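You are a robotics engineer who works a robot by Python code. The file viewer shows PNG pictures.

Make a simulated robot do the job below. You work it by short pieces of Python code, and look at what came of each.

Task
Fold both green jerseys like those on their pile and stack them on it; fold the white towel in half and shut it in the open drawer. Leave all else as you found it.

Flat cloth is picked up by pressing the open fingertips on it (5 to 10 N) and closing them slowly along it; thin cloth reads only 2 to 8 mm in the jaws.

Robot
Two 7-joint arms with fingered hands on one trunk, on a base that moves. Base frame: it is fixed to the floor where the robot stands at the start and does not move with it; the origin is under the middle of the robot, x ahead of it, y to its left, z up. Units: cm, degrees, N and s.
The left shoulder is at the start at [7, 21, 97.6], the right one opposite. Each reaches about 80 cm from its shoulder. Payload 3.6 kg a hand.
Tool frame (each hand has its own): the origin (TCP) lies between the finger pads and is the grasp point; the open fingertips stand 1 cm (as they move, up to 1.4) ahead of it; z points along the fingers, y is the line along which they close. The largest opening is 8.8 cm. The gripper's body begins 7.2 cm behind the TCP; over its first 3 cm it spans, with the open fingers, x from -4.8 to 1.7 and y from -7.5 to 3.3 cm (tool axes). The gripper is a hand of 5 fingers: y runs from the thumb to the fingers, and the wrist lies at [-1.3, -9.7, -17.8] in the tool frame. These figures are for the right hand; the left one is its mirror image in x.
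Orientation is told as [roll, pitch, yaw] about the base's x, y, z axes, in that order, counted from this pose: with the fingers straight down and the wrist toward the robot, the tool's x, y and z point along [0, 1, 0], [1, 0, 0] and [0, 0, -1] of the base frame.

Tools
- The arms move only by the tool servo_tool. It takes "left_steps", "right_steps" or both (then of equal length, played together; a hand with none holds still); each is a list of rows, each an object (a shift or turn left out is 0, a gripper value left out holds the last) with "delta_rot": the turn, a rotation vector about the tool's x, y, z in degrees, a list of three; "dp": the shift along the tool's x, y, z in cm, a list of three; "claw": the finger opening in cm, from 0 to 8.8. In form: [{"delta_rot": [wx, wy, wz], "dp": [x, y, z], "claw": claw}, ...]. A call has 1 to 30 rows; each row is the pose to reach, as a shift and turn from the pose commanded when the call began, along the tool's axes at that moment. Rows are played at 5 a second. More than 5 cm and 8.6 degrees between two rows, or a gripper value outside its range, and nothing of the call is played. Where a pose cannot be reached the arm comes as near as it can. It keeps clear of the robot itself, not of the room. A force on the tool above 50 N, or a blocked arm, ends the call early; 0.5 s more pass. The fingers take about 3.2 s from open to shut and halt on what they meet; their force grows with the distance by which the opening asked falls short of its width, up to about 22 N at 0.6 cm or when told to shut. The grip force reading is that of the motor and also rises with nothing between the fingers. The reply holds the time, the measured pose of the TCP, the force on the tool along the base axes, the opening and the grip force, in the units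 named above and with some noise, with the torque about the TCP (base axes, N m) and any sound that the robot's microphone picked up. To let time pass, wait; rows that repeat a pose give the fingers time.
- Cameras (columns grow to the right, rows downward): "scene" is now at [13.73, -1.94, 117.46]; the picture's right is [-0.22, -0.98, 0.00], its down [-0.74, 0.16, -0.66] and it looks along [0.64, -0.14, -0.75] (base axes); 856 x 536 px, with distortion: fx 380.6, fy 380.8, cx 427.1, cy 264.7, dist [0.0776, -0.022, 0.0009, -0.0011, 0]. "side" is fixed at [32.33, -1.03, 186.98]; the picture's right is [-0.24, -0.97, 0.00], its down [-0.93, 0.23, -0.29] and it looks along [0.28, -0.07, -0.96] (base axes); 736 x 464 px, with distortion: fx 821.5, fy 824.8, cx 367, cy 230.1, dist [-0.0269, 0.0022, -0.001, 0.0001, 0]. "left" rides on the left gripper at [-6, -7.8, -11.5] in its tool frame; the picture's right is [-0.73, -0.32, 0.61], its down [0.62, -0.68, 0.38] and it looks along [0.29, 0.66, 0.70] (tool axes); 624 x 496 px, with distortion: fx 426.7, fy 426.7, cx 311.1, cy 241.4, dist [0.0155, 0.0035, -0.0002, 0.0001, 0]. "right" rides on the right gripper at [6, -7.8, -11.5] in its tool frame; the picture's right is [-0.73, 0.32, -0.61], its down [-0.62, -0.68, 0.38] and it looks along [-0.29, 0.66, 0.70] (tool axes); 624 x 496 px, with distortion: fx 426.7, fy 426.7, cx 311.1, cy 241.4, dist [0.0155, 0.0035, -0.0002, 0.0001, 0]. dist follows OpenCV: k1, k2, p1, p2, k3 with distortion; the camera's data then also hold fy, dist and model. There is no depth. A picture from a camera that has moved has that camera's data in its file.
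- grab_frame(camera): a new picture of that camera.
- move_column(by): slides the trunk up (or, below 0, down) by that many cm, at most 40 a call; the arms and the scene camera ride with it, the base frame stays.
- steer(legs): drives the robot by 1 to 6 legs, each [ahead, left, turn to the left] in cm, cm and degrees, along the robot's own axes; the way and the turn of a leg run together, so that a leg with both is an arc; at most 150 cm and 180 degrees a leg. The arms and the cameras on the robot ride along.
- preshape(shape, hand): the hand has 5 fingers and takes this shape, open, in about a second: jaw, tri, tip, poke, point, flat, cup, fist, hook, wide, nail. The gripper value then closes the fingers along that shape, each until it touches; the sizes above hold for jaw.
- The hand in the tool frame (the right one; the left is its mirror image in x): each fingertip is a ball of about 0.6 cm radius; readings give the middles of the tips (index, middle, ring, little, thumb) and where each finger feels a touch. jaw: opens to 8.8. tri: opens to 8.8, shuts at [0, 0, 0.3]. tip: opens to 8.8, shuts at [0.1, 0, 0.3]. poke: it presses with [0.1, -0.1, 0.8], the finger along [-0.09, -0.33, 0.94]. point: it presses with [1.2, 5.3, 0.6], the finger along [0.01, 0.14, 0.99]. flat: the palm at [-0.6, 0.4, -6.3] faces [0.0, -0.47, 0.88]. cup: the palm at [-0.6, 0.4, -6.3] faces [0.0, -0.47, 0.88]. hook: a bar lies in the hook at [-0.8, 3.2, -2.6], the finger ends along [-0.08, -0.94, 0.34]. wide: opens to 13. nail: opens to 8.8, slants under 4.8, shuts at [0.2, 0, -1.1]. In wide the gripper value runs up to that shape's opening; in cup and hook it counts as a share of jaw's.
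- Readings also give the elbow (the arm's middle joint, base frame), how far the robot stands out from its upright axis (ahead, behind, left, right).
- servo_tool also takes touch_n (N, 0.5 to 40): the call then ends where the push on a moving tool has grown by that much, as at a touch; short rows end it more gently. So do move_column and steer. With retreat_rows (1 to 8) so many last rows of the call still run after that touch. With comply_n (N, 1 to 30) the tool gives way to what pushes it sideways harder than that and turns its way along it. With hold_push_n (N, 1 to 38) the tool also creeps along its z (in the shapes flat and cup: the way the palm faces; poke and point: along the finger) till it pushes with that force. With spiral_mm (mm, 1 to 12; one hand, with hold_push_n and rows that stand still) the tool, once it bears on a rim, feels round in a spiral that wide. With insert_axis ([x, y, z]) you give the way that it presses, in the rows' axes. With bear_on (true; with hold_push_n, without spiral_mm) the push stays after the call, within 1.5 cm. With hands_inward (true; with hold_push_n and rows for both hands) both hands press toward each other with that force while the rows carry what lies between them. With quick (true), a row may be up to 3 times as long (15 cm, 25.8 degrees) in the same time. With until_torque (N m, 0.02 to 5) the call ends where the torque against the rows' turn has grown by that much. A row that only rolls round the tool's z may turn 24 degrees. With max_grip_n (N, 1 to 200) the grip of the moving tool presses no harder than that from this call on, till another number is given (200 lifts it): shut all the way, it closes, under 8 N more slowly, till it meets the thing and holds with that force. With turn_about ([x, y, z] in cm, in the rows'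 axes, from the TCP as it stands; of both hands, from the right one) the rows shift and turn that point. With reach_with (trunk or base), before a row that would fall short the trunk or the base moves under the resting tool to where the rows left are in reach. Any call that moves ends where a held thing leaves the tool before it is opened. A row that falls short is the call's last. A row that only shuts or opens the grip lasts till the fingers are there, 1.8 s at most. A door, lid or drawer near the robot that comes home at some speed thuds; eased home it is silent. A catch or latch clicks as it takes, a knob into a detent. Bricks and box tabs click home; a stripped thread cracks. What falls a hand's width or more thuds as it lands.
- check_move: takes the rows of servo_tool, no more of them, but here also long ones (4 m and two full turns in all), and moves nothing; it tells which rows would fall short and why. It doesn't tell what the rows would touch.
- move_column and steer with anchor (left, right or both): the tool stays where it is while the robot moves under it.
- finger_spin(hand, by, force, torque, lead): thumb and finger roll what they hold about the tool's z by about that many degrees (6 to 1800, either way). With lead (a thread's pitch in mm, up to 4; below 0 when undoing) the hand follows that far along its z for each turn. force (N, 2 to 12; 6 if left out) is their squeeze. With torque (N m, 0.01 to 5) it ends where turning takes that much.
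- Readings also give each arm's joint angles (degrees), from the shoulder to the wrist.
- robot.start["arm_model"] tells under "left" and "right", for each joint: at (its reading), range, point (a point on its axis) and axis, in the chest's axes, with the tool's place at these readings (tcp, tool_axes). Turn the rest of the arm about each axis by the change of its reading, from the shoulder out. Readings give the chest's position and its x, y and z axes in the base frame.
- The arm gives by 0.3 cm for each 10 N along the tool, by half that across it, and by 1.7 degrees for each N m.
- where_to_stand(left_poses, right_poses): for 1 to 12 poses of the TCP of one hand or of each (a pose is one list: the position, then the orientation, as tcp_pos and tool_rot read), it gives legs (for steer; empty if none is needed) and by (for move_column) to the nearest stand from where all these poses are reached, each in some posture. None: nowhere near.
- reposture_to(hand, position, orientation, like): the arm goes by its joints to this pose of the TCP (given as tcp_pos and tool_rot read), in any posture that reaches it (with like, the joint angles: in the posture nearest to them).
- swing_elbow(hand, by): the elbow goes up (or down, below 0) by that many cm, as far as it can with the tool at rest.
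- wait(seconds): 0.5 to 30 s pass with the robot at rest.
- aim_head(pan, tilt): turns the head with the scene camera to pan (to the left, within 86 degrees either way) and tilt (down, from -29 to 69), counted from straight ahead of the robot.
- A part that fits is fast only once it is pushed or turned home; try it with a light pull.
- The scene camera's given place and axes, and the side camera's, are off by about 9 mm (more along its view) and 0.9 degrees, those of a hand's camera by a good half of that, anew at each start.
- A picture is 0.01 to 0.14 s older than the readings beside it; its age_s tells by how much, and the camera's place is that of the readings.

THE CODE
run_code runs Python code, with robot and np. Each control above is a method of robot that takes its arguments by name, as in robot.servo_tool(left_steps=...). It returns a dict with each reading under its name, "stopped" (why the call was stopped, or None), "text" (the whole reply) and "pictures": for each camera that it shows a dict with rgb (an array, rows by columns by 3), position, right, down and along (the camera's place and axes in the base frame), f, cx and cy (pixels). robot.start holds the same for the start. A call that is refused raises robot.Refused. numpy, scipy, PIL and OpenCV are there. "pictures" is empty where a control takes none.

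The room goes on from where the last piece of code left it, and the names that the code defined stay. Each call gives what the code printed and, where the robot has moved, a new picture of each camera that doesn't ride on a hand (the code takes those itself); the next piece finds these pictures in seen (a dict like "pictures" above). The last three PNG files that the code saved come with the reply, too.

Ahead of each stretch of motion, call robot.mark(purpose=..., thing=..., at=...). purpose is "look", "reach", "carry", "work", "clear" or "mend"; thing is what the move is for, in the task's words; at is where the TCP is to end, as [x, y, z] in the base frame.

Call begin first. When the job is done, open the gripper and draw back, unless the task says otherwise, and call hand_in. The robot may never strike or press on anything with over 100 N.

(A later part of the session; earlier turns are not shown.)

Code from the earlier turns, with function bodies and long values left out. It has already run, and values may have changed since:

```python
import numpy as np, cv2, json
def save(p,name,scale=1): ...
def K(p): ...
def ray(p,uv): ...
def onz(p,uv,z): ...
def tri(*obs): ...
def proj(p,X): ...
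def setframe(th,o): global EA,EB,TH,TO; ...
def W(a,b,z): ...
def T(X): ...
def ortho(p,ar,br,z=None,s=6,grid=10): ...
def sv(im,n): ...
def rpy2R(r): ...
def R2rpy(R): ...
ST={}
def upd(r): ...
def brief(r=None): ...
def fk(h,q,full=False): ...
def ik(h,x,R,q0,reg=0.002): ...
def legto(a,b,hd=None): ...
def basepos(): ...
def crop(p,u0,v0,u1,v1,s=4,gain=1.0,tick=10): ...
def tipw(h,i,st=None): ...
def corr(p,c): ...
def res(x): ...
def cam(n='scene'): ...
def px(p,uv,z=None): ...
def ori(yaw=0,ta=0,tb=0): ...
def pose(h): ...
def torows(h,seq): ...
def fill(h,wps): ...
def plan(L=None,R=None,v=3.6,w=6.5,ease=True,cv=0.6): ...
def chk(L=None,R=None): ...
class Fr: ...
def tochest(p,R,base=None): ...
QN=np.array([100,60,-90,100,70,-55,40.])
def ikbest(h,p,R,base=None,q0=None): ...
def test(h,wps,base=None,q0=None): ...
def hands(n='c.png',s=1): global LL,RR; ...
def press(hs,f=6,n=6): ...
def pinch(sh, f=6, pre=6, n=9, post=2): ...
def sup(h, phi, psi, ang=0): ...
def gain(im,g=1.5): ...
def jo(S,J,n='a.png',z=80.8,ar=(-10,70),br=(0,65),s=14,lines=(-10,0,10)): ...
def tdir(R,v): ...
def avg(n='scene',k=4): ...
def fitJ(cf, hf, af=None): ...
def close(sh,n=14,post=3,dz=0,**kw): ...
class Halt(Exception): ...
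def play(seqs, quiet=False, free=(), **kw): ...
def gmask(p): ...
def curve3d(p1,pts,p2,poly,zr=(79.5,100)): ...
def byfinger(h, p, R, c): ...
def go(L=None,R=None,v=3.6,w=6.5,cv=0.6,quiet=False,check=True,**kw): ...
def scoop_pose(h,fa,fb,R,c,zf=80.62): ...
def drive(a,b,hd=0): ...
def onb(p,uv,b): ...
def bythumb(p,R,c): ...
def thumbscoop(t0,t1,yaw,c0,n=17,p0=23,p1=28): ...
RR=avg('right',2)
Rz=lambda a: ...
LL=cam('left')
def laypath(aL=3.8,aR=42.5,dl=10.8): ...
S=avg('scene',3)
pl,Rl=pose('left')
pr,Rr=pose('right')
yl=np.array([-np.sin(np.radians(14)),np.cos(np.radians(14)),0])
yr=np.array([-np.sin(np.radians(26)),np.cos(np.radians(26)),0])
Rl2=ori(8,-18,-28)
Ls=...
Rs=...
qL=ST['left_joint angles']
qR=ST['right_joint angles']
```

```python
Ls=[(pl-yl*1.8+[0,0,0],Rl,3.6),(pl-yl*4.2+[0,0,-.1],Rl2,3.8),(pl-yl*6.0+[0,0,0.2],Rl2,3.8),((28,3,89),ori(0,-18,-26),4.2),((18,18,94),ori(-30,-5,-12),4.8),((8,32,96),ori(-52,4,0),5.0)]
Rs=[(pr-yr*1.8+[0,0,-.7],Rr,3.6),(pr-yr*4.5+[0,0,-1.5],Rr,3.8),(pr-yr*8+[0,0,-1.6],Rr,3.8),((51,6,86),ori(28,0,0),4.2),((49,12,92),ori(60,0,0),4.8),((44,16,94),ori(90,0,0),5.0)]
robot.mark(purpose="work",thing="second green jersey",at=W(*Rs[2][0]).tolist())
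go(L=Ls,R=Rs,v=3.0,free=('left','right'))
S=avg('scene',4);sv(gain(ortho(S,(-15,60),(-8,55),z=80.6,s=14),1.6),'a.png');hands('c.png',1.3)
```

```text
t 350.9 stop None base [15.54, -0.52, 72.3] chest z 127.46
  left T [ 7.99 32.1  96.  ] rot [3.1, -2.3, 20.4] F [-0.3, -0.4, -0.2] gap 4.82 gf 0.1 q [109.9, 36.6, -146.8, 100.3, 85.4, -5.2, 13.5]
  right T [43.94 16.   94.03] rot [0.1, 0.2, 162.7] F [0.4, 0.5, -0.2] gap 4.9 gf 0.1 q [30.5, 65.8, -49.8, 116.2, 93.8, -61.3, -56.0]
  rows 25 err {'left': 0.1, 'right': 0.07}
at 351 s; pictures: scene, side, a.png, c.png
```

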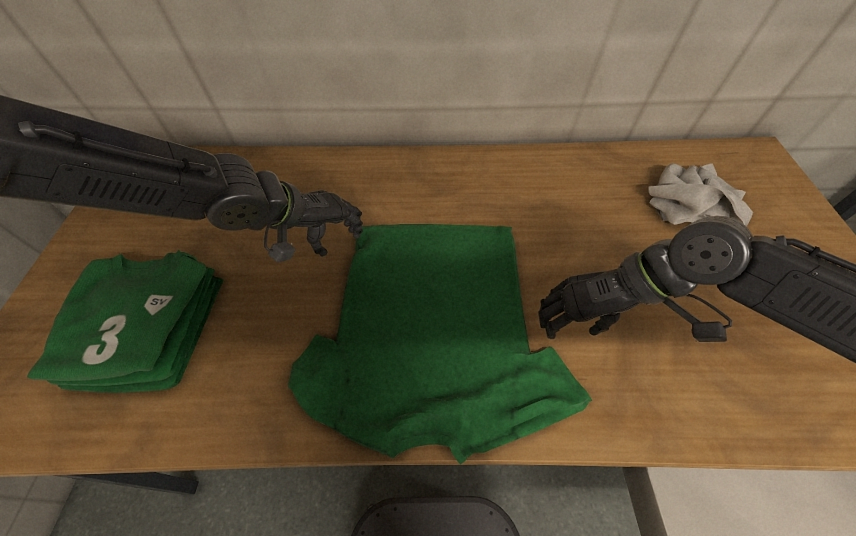

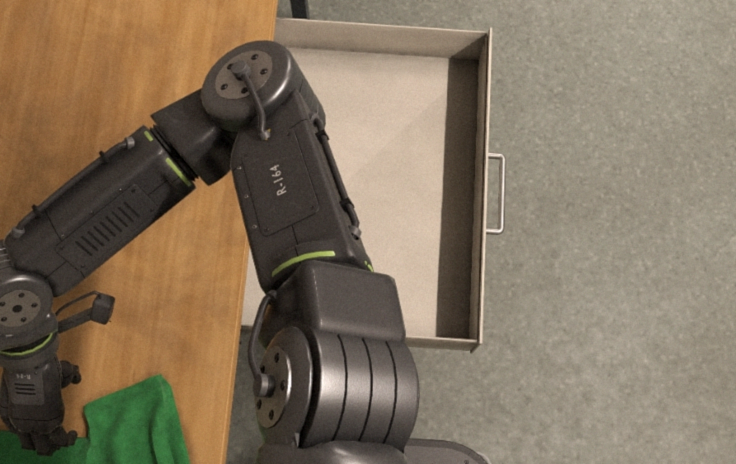

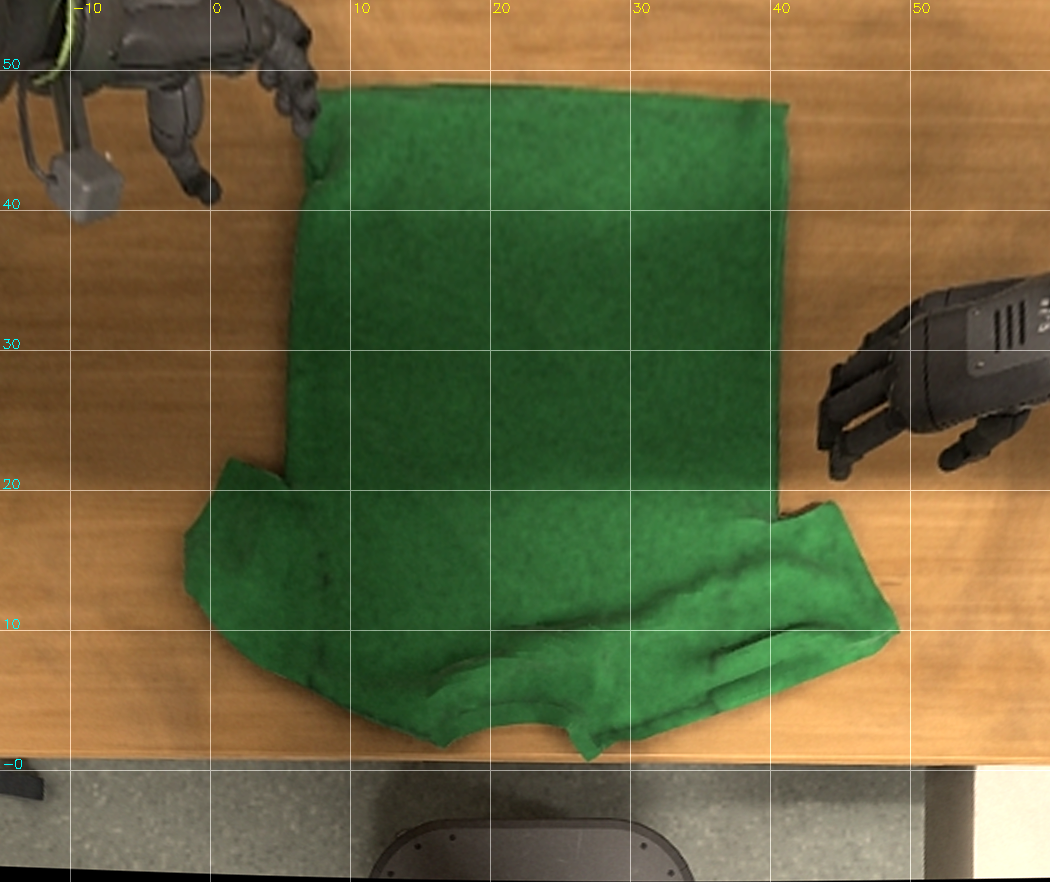

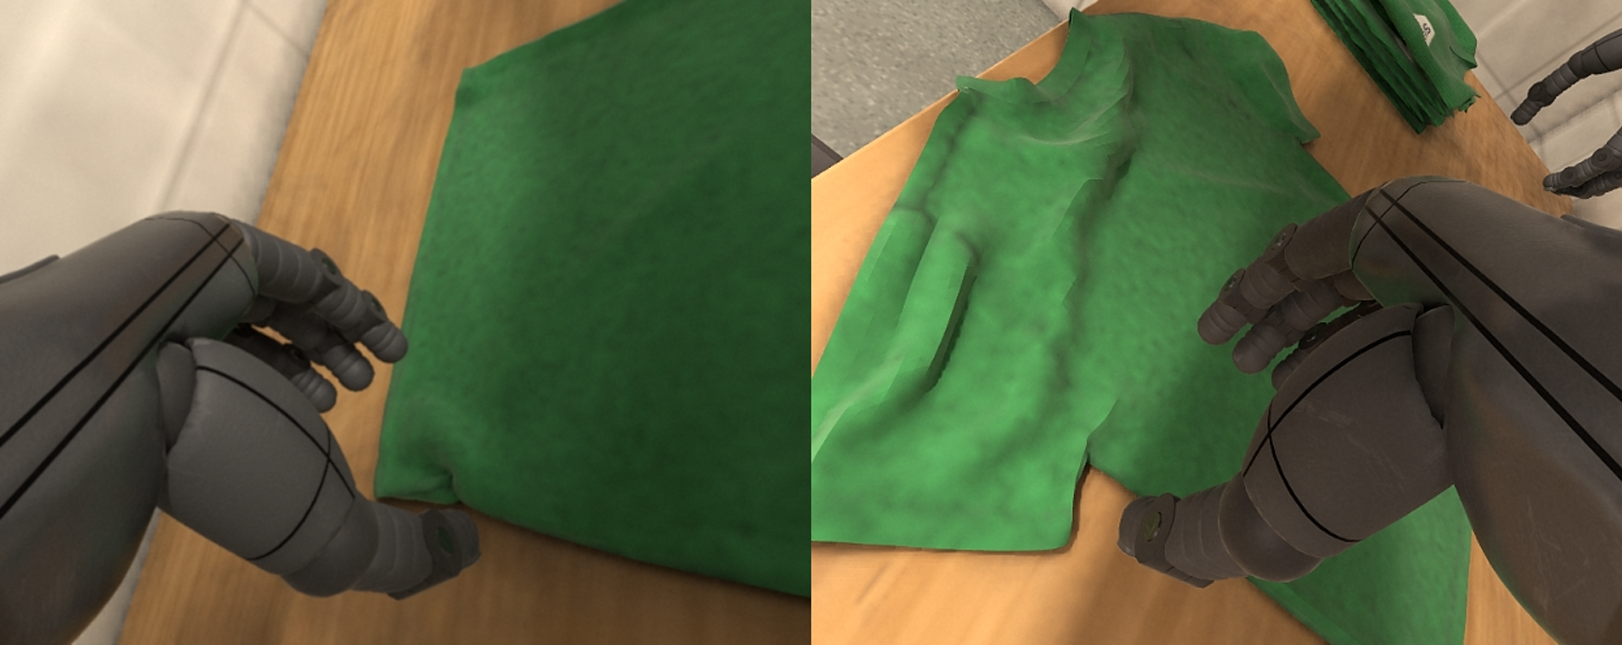

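```python
import linecache
ks=sorted([k for k in linecache.cache if k.startswith('code')],key=lambda k:int(k[4:]))
print(ks)
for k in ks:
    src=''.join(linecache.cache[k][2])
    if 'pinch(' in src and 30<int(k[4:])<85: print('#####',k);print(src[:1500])
```

```text
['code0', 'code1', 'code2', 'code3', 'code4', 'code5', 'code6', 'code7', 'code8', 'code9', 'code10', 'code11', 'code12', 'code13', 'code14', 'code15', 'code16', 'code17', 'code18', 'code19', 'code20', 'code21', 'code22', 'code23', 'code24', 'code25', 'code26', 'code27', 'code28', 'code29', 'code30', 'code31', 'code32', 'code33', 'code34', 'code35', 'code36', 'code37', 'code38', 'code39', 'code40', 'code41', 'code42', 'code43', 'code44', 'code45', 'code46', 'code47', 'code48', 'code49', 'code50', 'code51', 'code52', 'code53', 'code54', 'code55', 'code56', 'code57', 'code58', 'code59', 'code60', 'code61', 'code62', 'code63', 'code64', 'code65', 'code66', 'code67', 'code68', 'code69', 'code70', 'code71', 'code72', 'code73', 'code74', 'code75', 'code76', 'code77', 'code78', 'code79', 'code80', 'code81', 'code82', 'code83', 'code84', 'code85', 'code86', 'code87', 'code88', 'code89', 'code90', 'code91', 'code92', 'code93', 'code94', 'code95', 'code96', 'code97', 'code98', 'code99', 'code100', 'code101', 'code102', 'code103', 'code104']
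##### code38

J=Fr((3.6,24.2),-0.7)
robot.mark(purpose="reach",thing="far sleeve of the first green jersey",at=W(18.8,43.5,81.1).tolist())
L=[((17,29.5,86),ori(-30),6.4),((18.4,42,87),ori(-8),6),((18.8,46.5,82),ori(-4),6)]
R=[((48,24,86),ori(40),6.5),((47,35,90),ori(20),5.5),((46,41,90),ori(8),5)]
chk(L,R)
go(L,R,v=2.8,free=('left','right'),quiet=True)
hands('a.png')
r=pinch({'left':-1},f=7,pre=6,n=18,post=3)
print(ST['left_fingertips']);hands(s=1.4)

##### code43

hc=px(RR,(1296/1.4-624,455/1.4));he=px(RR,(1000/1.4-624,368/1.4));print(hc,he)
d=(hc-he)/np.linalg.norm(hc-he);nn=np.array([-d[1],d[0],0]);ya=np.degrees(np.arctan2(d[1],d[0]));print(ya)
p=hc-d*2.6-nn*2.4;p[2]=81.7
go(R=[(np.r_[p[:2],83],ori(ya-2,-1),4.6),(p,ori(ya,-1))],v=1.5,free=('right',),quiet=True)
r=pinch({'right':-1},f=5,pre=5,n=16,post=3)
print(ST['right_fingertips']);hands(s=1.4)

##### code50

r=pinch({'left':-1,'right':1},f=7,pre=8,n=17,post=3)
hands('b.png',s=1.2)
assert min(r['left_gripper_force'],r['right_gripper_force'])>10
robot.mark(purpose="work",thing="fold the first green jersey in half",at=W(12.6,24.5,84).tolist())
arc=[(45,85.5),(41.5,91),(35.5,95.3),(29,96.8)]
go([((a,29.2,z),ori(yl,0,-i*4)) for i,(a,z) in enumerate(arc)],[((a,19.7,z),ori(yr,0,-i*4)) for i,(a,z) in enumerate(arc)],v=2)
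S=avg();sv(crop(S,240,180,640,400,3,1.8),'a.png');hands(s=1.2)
at 351 s; pictures: none, as the robot has not moved
```

```python
SF=S
def J2(t,b,z): return np.array([23.9-0.04*(48.2-b)+t,b,z])
robot.mark(purpose="reach",thing="right side of the second green jersey",at=W(38.8,44.3,81.3).tolist())
drive(26,-21,-26)
upd(robot.aim_head(pan=22,tilt=55))
RLh=ori(-88,9,0);RRs=ori(88,0,0)
go(L=[((38.3,43.5,88),ori(-86,8,0),4.7),((38.7,44.2,84.5),RLh,4.6)],R=[((49,10.5,89),ori(80,0,0),5),((44.6,12.8,84.5),RRs,5.2)],v=3.2,free=('left','right'))
S=avg('scene',3);hands('c.png',1.3)
sv(np.hstack([gain(ortho(LL,(28,48),(35,55),z=80.6,s=30,grid=2),1.5),gain(ortho(RR,(32,52),(2,22),z=80.7,s=30,grid=2),1.3)]),'a.png')
```

```text
base (array([ 26.06, -20.99]), np.float64(-25.200000000000003)) None
t 357.1 stop None base [18.54, -0.85, 47.3] chest z 127.42
  left T [38.72 44.21 84.58] rot [8.9, -0.4, -15.5] F [0.1, 0.3, -0.3] gap 4.56 gf 0.1 q [67.7, 26.1, -99.5, 47.0, 121.2, -31.8, -66.4]
  right T [44.62 12.79 84.5 ] rot [0.1, 0.1, 160.5] F [-0.2, 0.2, 0.2] gap 5.04 gf 0.0 q [37.7, 28.6, -65.3, 93.4, 78.5, -68.9, -64.7]
  rows 9 err {'left': 0.08, 'right': 0.02}
at 357 s; pictures: scene, side, c.png, a.png
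```

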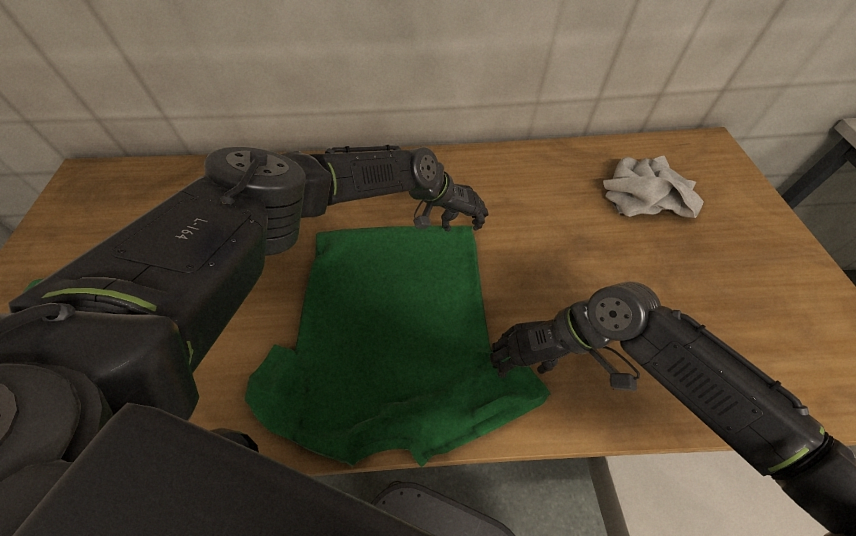

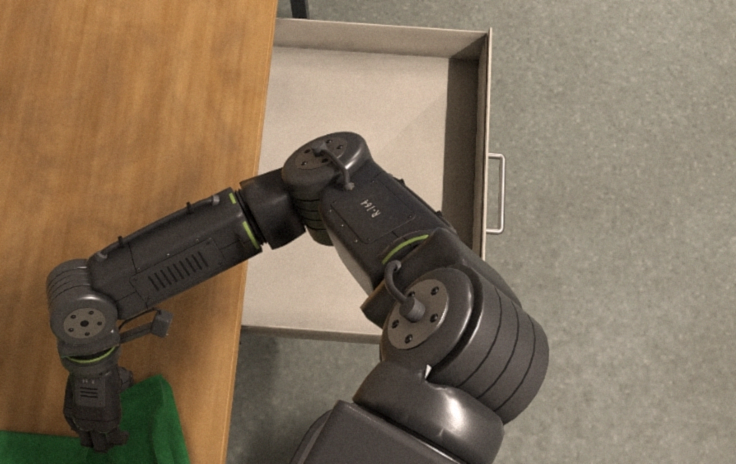

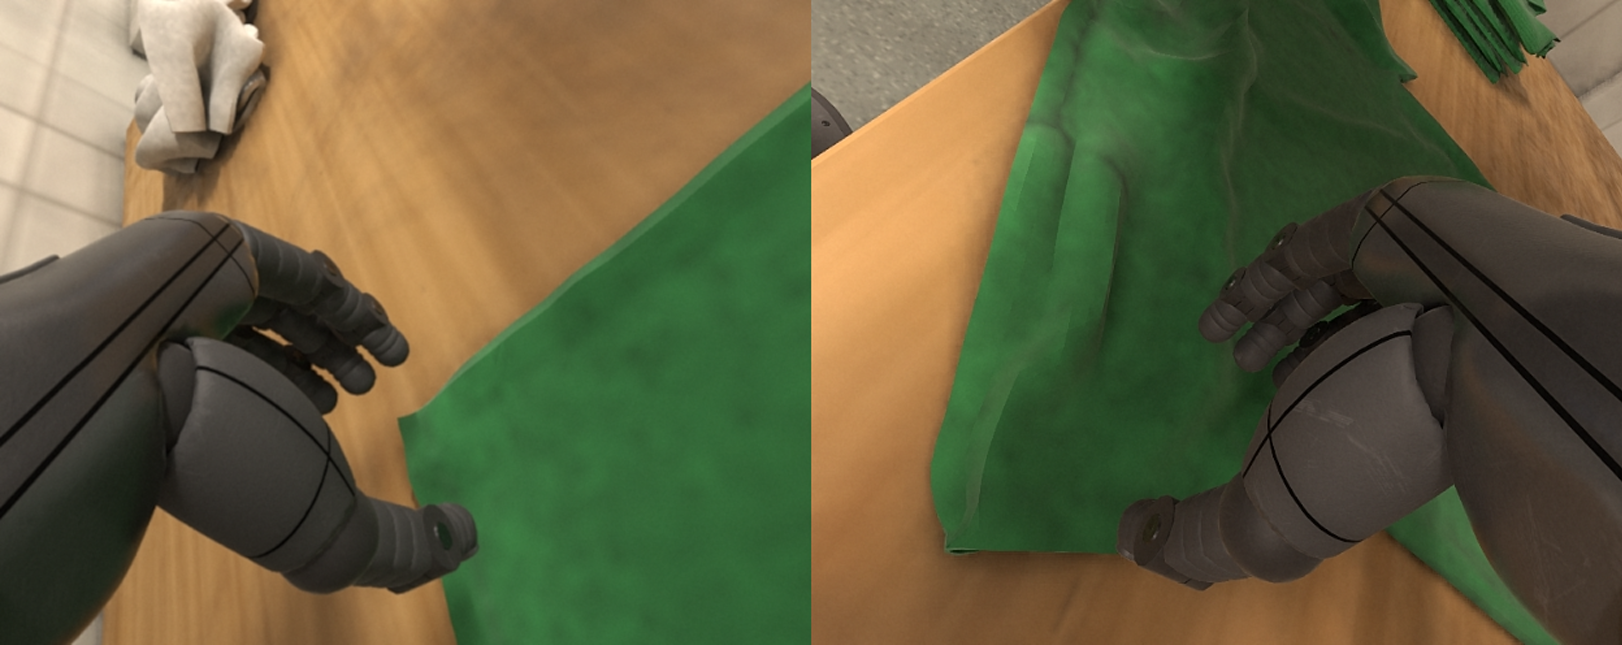

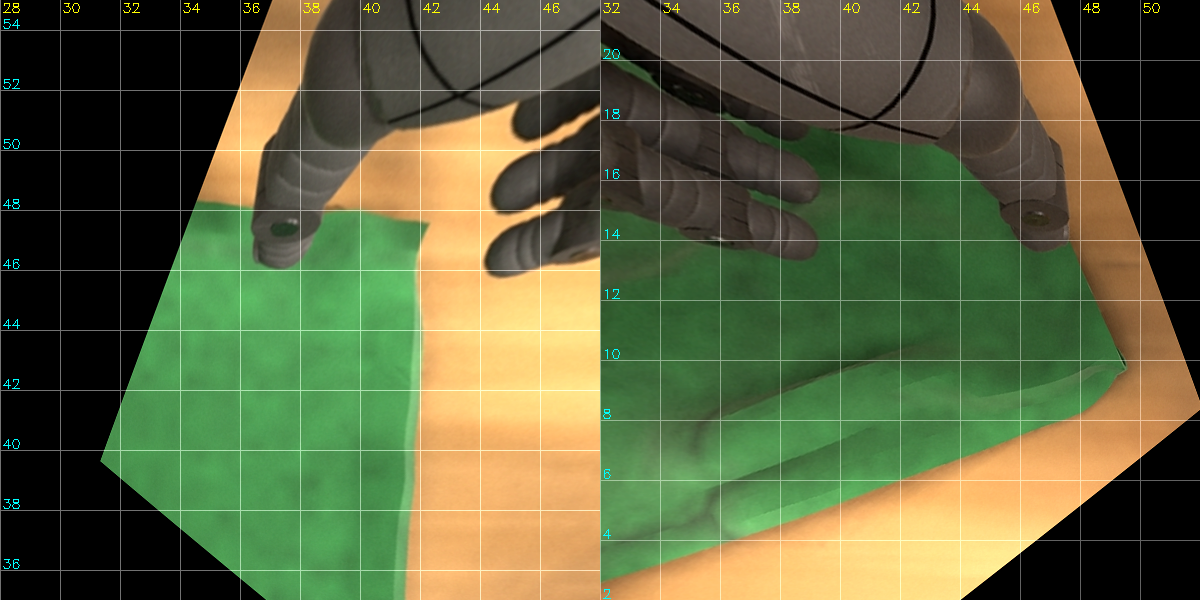

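```python
go(L=[((39.25,44.6,81.8),RLh,4.6)],R=[((44.95,12.8,81.8),RRs,5.2)],v=1.6,free=('left','right'),quiet=True)
r=pinch({'left':-1,'right':1},f=5.5,pre=5,n=16,post=3)
hands('c.png',1.3)
```

```text
t 363.8 stop None base [18.53, -0.85, 47.3] chest z 127.42
  left T [36.99 44.6  81.1 ] rot [8.9, -0.6, -15.5] F [-0.9, -1.1, 6.1] gap 0.62 gf 22.1 q [61.2, 22.4, -91.3, 35.3, 123.7, -35.3, -78.6]
  right T [42.37 12.85 81.09] rot [0.0, -0.2, 160.5] F [0.2, -1.2, 4.7] gap 0.7 gf 22.1 q [35.4, 24.3, -67.0, 87.5, 76.0, -65.6, -67.2]
at 364 s; pictures: scene, side, c.png
```

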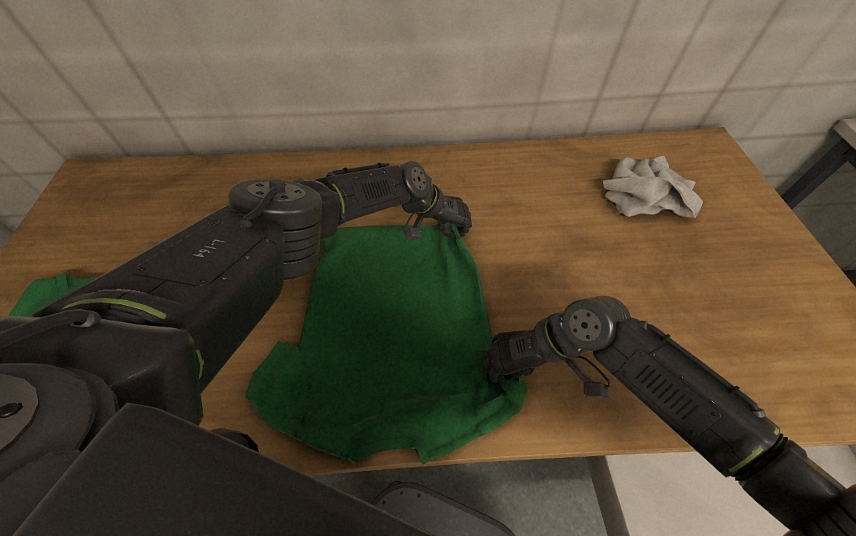

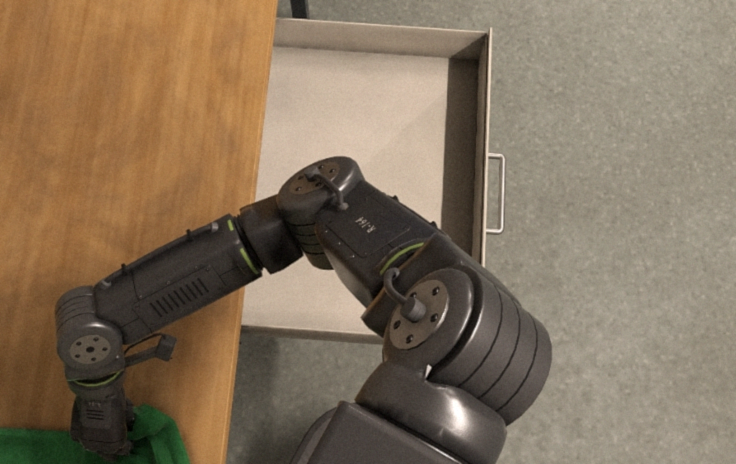

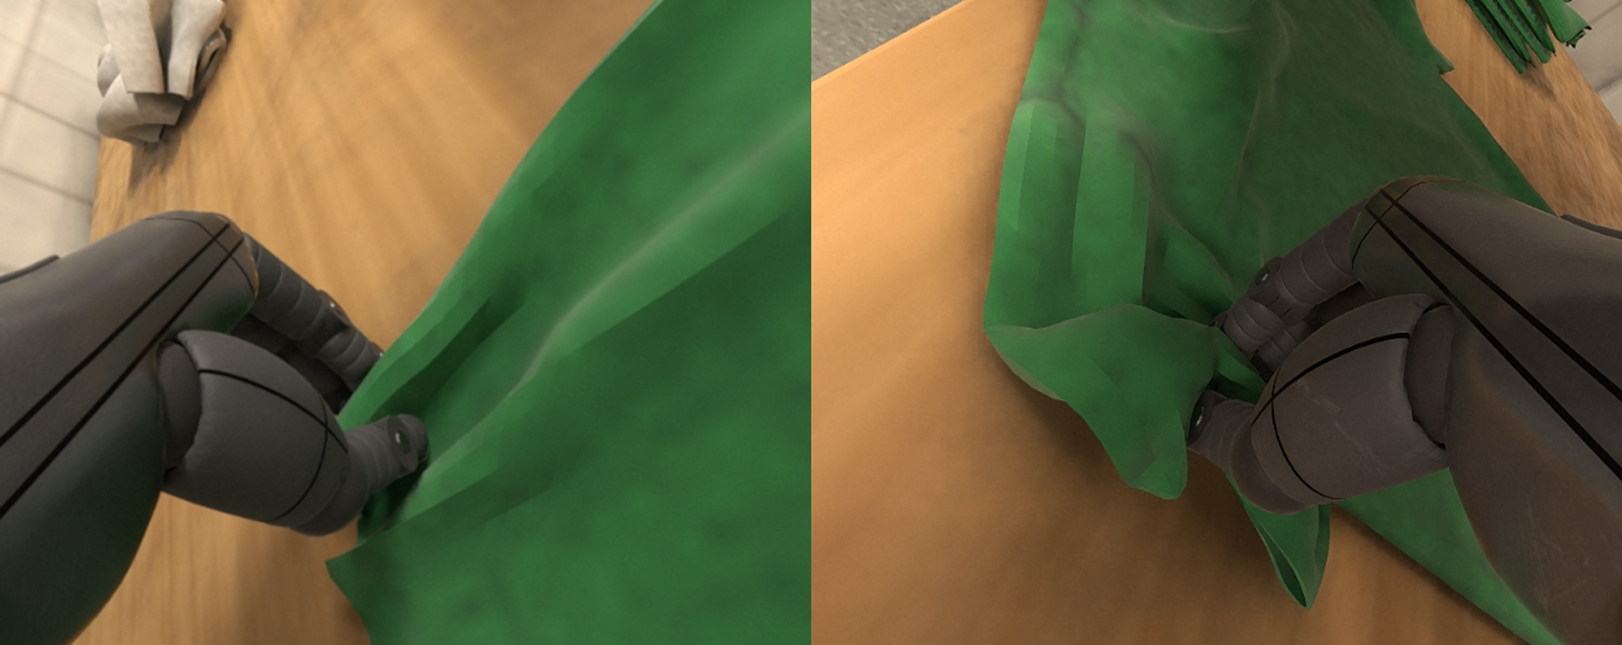

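```python
La=[((36.7,44.6,83.0),ori(-88,8,-4),0),((35.3,44.7,84.8),ori(-88,7,-10),0),((33.4,44.7,85.4),ori(-88,6,-16),0),((31.3,44.8,84.7),ori(-88,5,-21),0),((30.3,44.8,83.2),ori(-88,5,-24),0)]
Ra=[((41.2,12.9,86),ori(88,0,0),0),((37,13.1,90.3),ori(88,0,-3),0),((31.8,13.3,91.5),ori(88,0,-6),0),((25.5,13.5,88.5),ori(88,0,-9),0),((22.4,13.6,83.7),ori(88,0,-10),0)]
chk(La,Ra)
robot.mark(purpose="work",thing="fold the right side of the second green jersey",at=W(*Ra[-1][0]).tolist())
go(L=La,R=Ra,v=1.9,w=4)
S=avg('scene',3);hands('c.png',1.3);sv(gain(ortho(S,(-10,55),(-5,55),z=81,s=14,grid=5),1.7),'a.png')
```

```text
every row is in reach
left fingertips at the last pose, as now bent (base frame): [[43.3, 60.3, 83.1], [43.5, 61.4, 83.2], [43.4, 62.9, 83.2], [43.4, 63.9, 84.4], [42.2, 60.7, 82.9]]
right fingertips at the last pose, as now bent (base frame): [[24.3, 33.2, 83.0], [24.9, 34.3, 83.0], [25.7, 35.6, 83.4], [25.8, 36.9, 84.3], [25.5, 33.1, 83.5]]
t 370.2 stop None base [18.54, -0.85, 47.3] chest z 127.5
  left T [30.26 44.83 82.98] rot [5.0, -23.8, -17.7] F [-0.5, 0.5, 0.3] gap 0.7 gf 10.2 q [50.2, 29.1, -65.0, 26.5, 143.4, -56.6, -112.6]
  right T [22.37 13.67 83.42] rot [-0.5, 10.1, 160.5] F [0.2, -0.4, 0.9] gap 0.65 gf 22.0 q [47.6, -3.8, -91.1, 80.9, 60.5, -61.6, -30.4]
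  rows 18 err {'left': 0.23, 'right': 0.29}
at 370 s; pictures: scene, side, c.png, a.png
```

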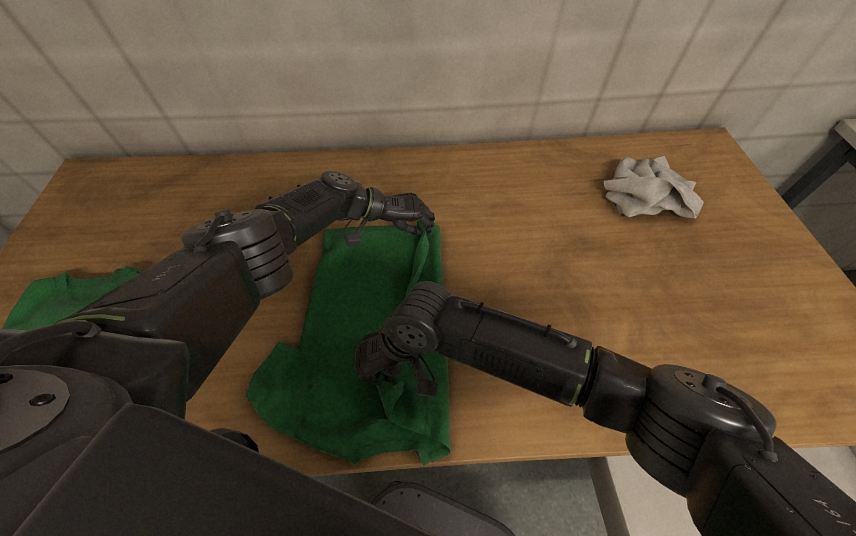

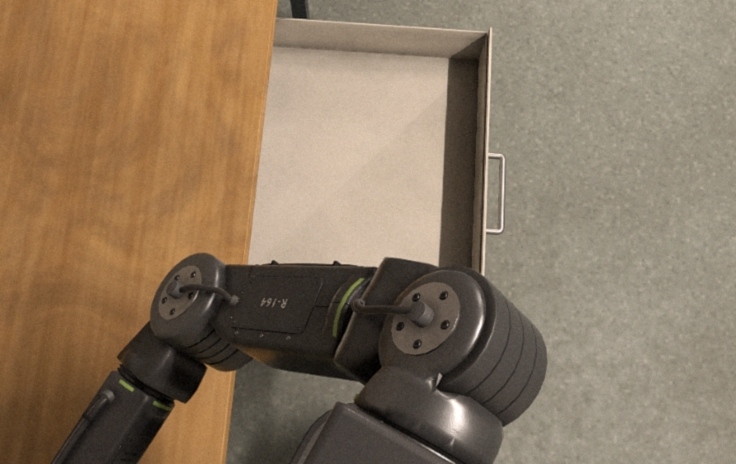

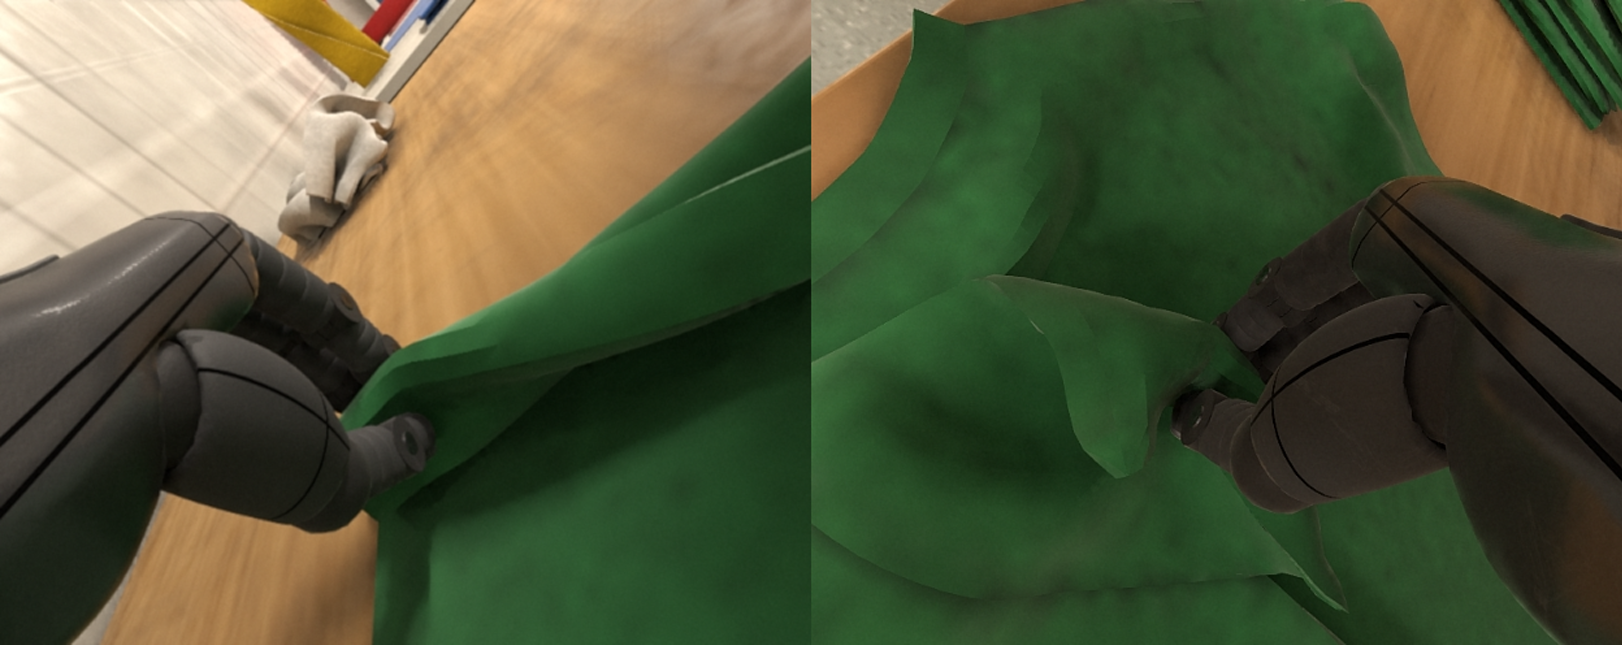

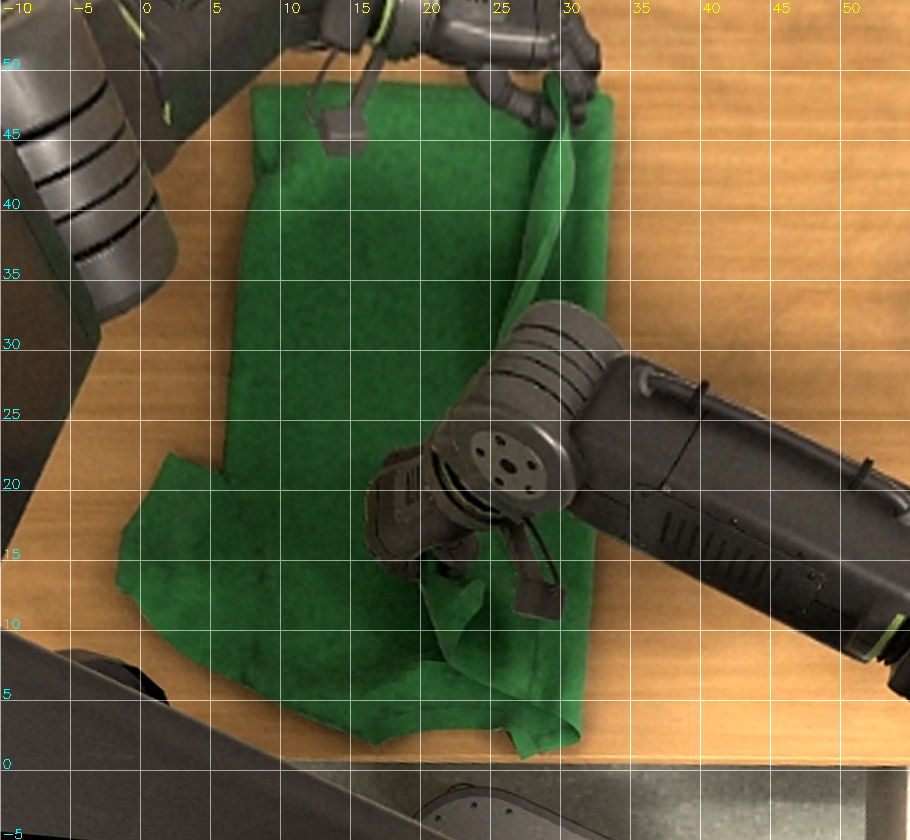

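```python
robot.mark(purpose="clear",thing="right flap of the second green jersey",at=W(15,13.6,83).tolist())
L=[((31.5,44.8,82.8),ori(-88,6,-10),0),((29.7,44.8,82.7),ori(-88,6,0),3.6)]
R=[((23.0,13.6,83.1),ori(88,0,-3),0),((21.2,13.6,83.0),ori(88,0,0),3.6)]
go(L,R,v=1.2,w=4,quiet=True,free=('left','right'));hands('b.png')
L=[((23,44.6,82.6),ori(-88,6,0),3.6),((20,43,87),ori(-84,6,0),3.6),((16,36,95),ori(-70,4,0),4.2),((14,32,97),ori(-60,0,0),4.8)]
R=[((13.5,13.2,82.8),ori(88,0,0),3.6),((14,12,88),ori(86,0,0),3.6),((33,14,94),ori(65,0,0),4.2),((52,20,96),ori(40,0,0),4.8)]
go(L,R,v=2.8,free=('left','right'))
S=avg('scene',4);hands('c.png',1.3);sv(gain(ortho(S,(-10,55),(-5,55),z=81,s=14,grid=5),1.7),'a.png')
```

```text
t 378.8 stop None base [18.54, -0.85, 47.3] chest z 127.46
  left T [14.08 32.04 96.93] rot [0.2, 0.4, 12.5] F [-0.4, 0.2, 0.2] gap 4.68 gf 0.1 q [65.7, 87.5, -89.5, 116.6, 81.0, -32.7, -5.5]
  right T [52.03 19.92 96.01] rot [0.1, -0.3, 112.5] F [0.2, 0.5, 0.1] gap 4.68 gf 0.0 q [50.0, 39.6, -63.8, 105.7, 66.5, -59.1, -9.2]
  rows 22 err {'left': 0.11, 'right': 0.09}
at 379 s; pictures: scene, side, b.png, c.png, a.png
```

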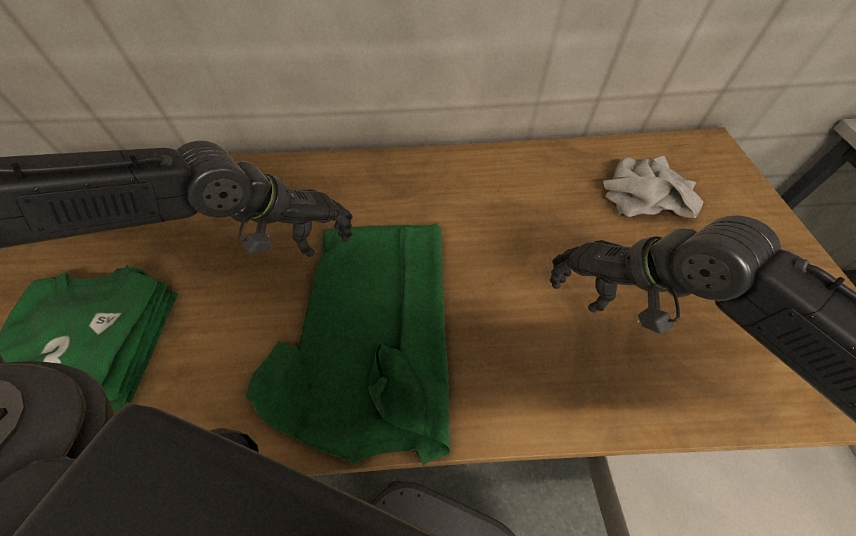

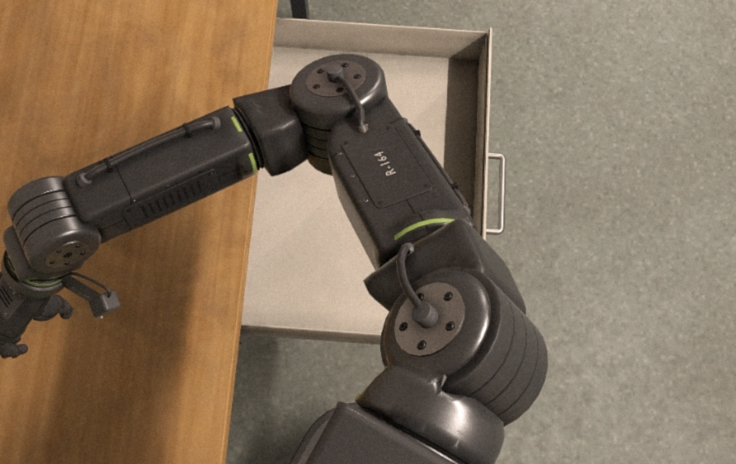

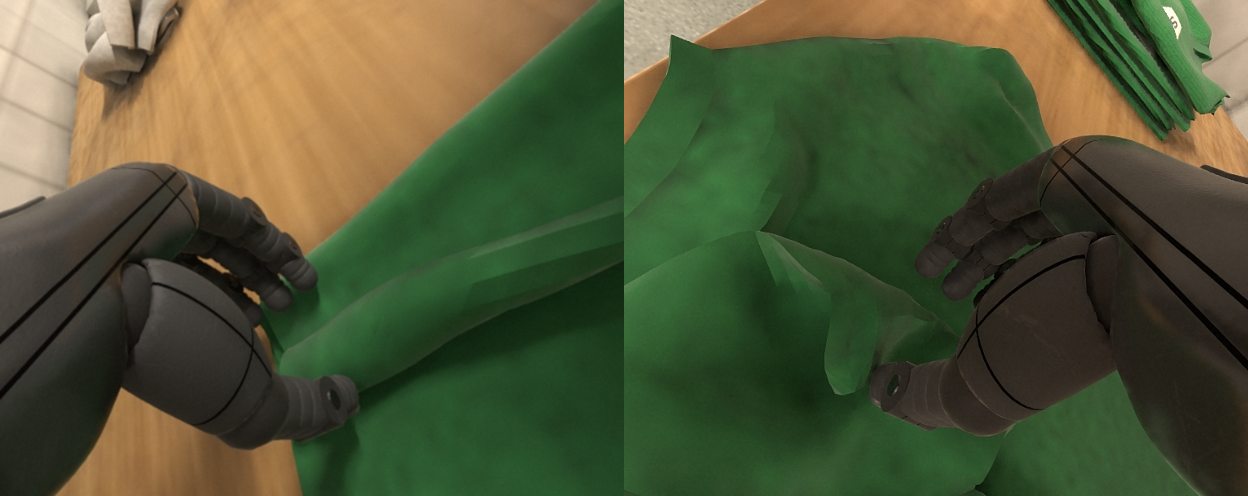

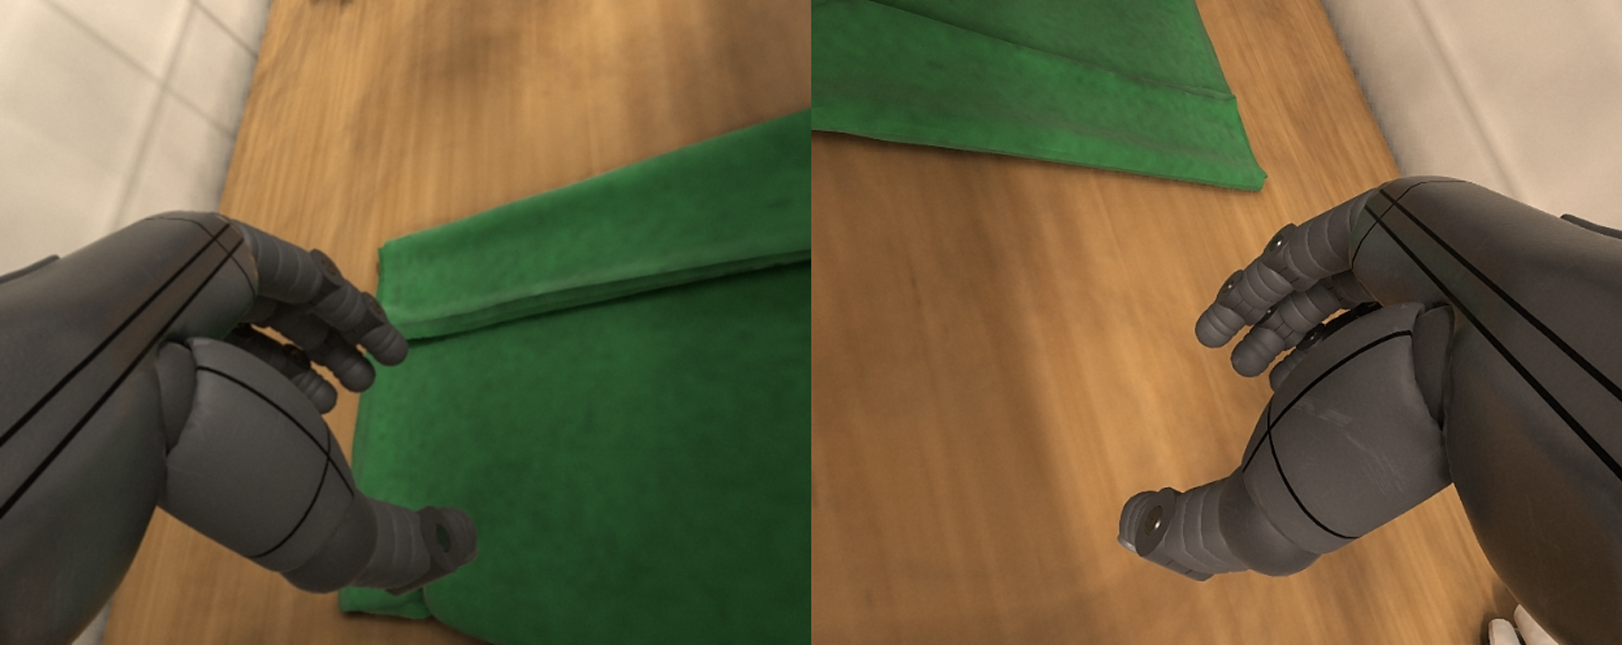

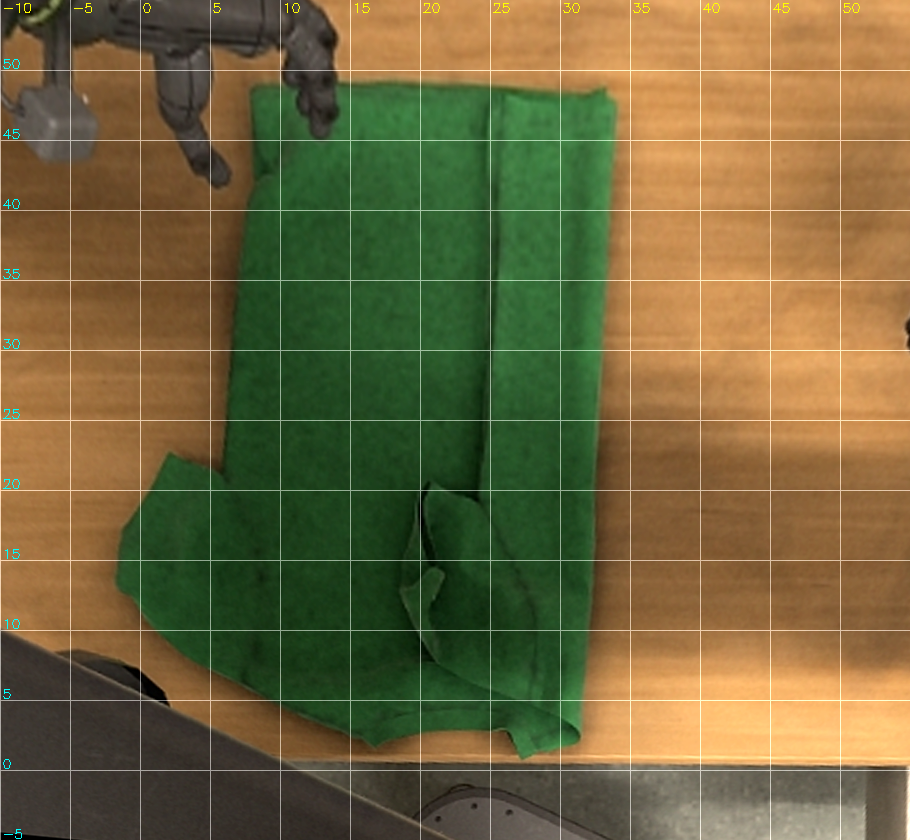

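```python
qL=ST['left_joint angles'];qR=ST['right_joint angles']
for base in [(15,-21,-15,127.5),(14,-20.5,-18,127.5),(15,-21,-15,121)]:
    print(base)
    test('left',[((10,44.8,81.2),ori(-88,9,0)),((16,44.8,85.5),ori(-88,8,10)),((18.5,44.8,83),ori(-88,8,15)),((26,44.8,82.6),ori(-88,10,0))],base=base,q0=[67.7,26.1,-99.5,47.0,121.2,-31.8,-66.4])
    test('right',[((27,10.8,82.8),ori(95,0,0)),((1.6,14.5,81.2),ori(88,0,0)),((13,14,91.5),ori(88,0,8)),((22,14,84),ori(88,0,12))],base=base,q0=qR)
sv(crop(S,235,320,465,475,5,2.6),'a.png')
```

```text
(15, -21, -15, 127.5)
left [10.  44.8 81.2] [ 55.  22. -67.  28. 109. -51. -94.] err 0.0 0.0 margin 26
left [16.  44.8 85.5] [ 63.  19. -78.  39.  94. -51. -66.] err 0.0 0.0 margin 30
left [18.5 44.8 83. ] [ 64.   3. -74.  13.  91. -52. -75.] err 0.1 0.1 margin 11
left [26.  44.8 82.6] [ 60.  -1. -59.  11.  94. -46. -88.] err 1.3 1.2 margin 9
right [27.  10.8 82.8] [ 46.  37. -86. 101.  82. -51. -56.] err 0.0 0.0 margin 30
right [ 1.6 14.5 81.2] [ 43.  -6. -89.  71.  62. -47. -31.] err 0.0 0.0 margin 17
right [13.  14.  91.5] [ 54.  20. -86. 103.  75. -48. -29.] err 0.0 0.0 margin 33
right [22 14 84] [ 42.  31. -80.  95.  91. -45. -61.] err 0.0 0.0 margin 36
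(14, -20.5, -18, 127.5)
left [10.  44.8 81.2] [ 53.  30. -69.  40. 108. -47. -87.] err 0.0 0.0 margin 34
left [16.  44.8 85.5] [ 62.  25. -79.  47.  92. -49. -60.] err 0.0 0.0 margin 32
left [18.5 44.8 83. ] [ 62.  15. -80.  33.  89. -50. -61.] err 0.0 0.0 margin 31
left [26.  44.8 82.6] [ 60.   1. -63.  12.  99. -45. -87.] err 0.4 0.4 margin 10
right [27.  10.8 82.8] [ 48.  35. -88. 100.  84. -52. -59.] err 0.0 0.0 margin 29
right [ 1.6 14.5 81.2] [ 43.  -7. -90.  71.  63. -48. -33.] err 0.0 0.0 margin 16
right [13.  14.  91.5] [ 54.  19. -87. 102.  77. -48. -32.] err 0.0 0.0 margin 33
right [22 14 84] [ 43.  30. -81.  93.  93. -46. -63.] err 0.0 0.0 margin 35
(15, -21, -15, 121)
left [10.  44.8 81.2] [ 61.  34. -76.  50. 108. -49. -78.] err 0.0 0.0 margin 32
left [16.  44.8 85.5] [ 71.  27. -86.  53.  97. -53. -56.] err 0.0 0.0 margin 28
left [18.5 44.8 83. ] [ 71.  18. -88.  43.  93. -53. -54.] err 0.0 0.0 margin 28
left [26.  44.8 82.6] [ 65.   9. -73.  32.  97. -48. -70.] err 0.0 0.0 margin 30
right [27.  10.8 82.8] [ 56.  40. -89. 111.  85. -52. -48.] err 0.0 0.0 margin 29
right [ 1.6 14.5 81.2] [ 53.  -4. -92.  82.  65. -51. -19.] err 0.0 0.0 margin 19
right [13.  14.  91.5] [ 64.  21. -88. 110.  80. -48. -21.] err 0.0 0.0 margin 33
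right [22 14 84] [ 51.  35. -83. 105.  91. -45. -50.] err 0.0 0.0 margin 36
at 379 s; pictures: a.png
```

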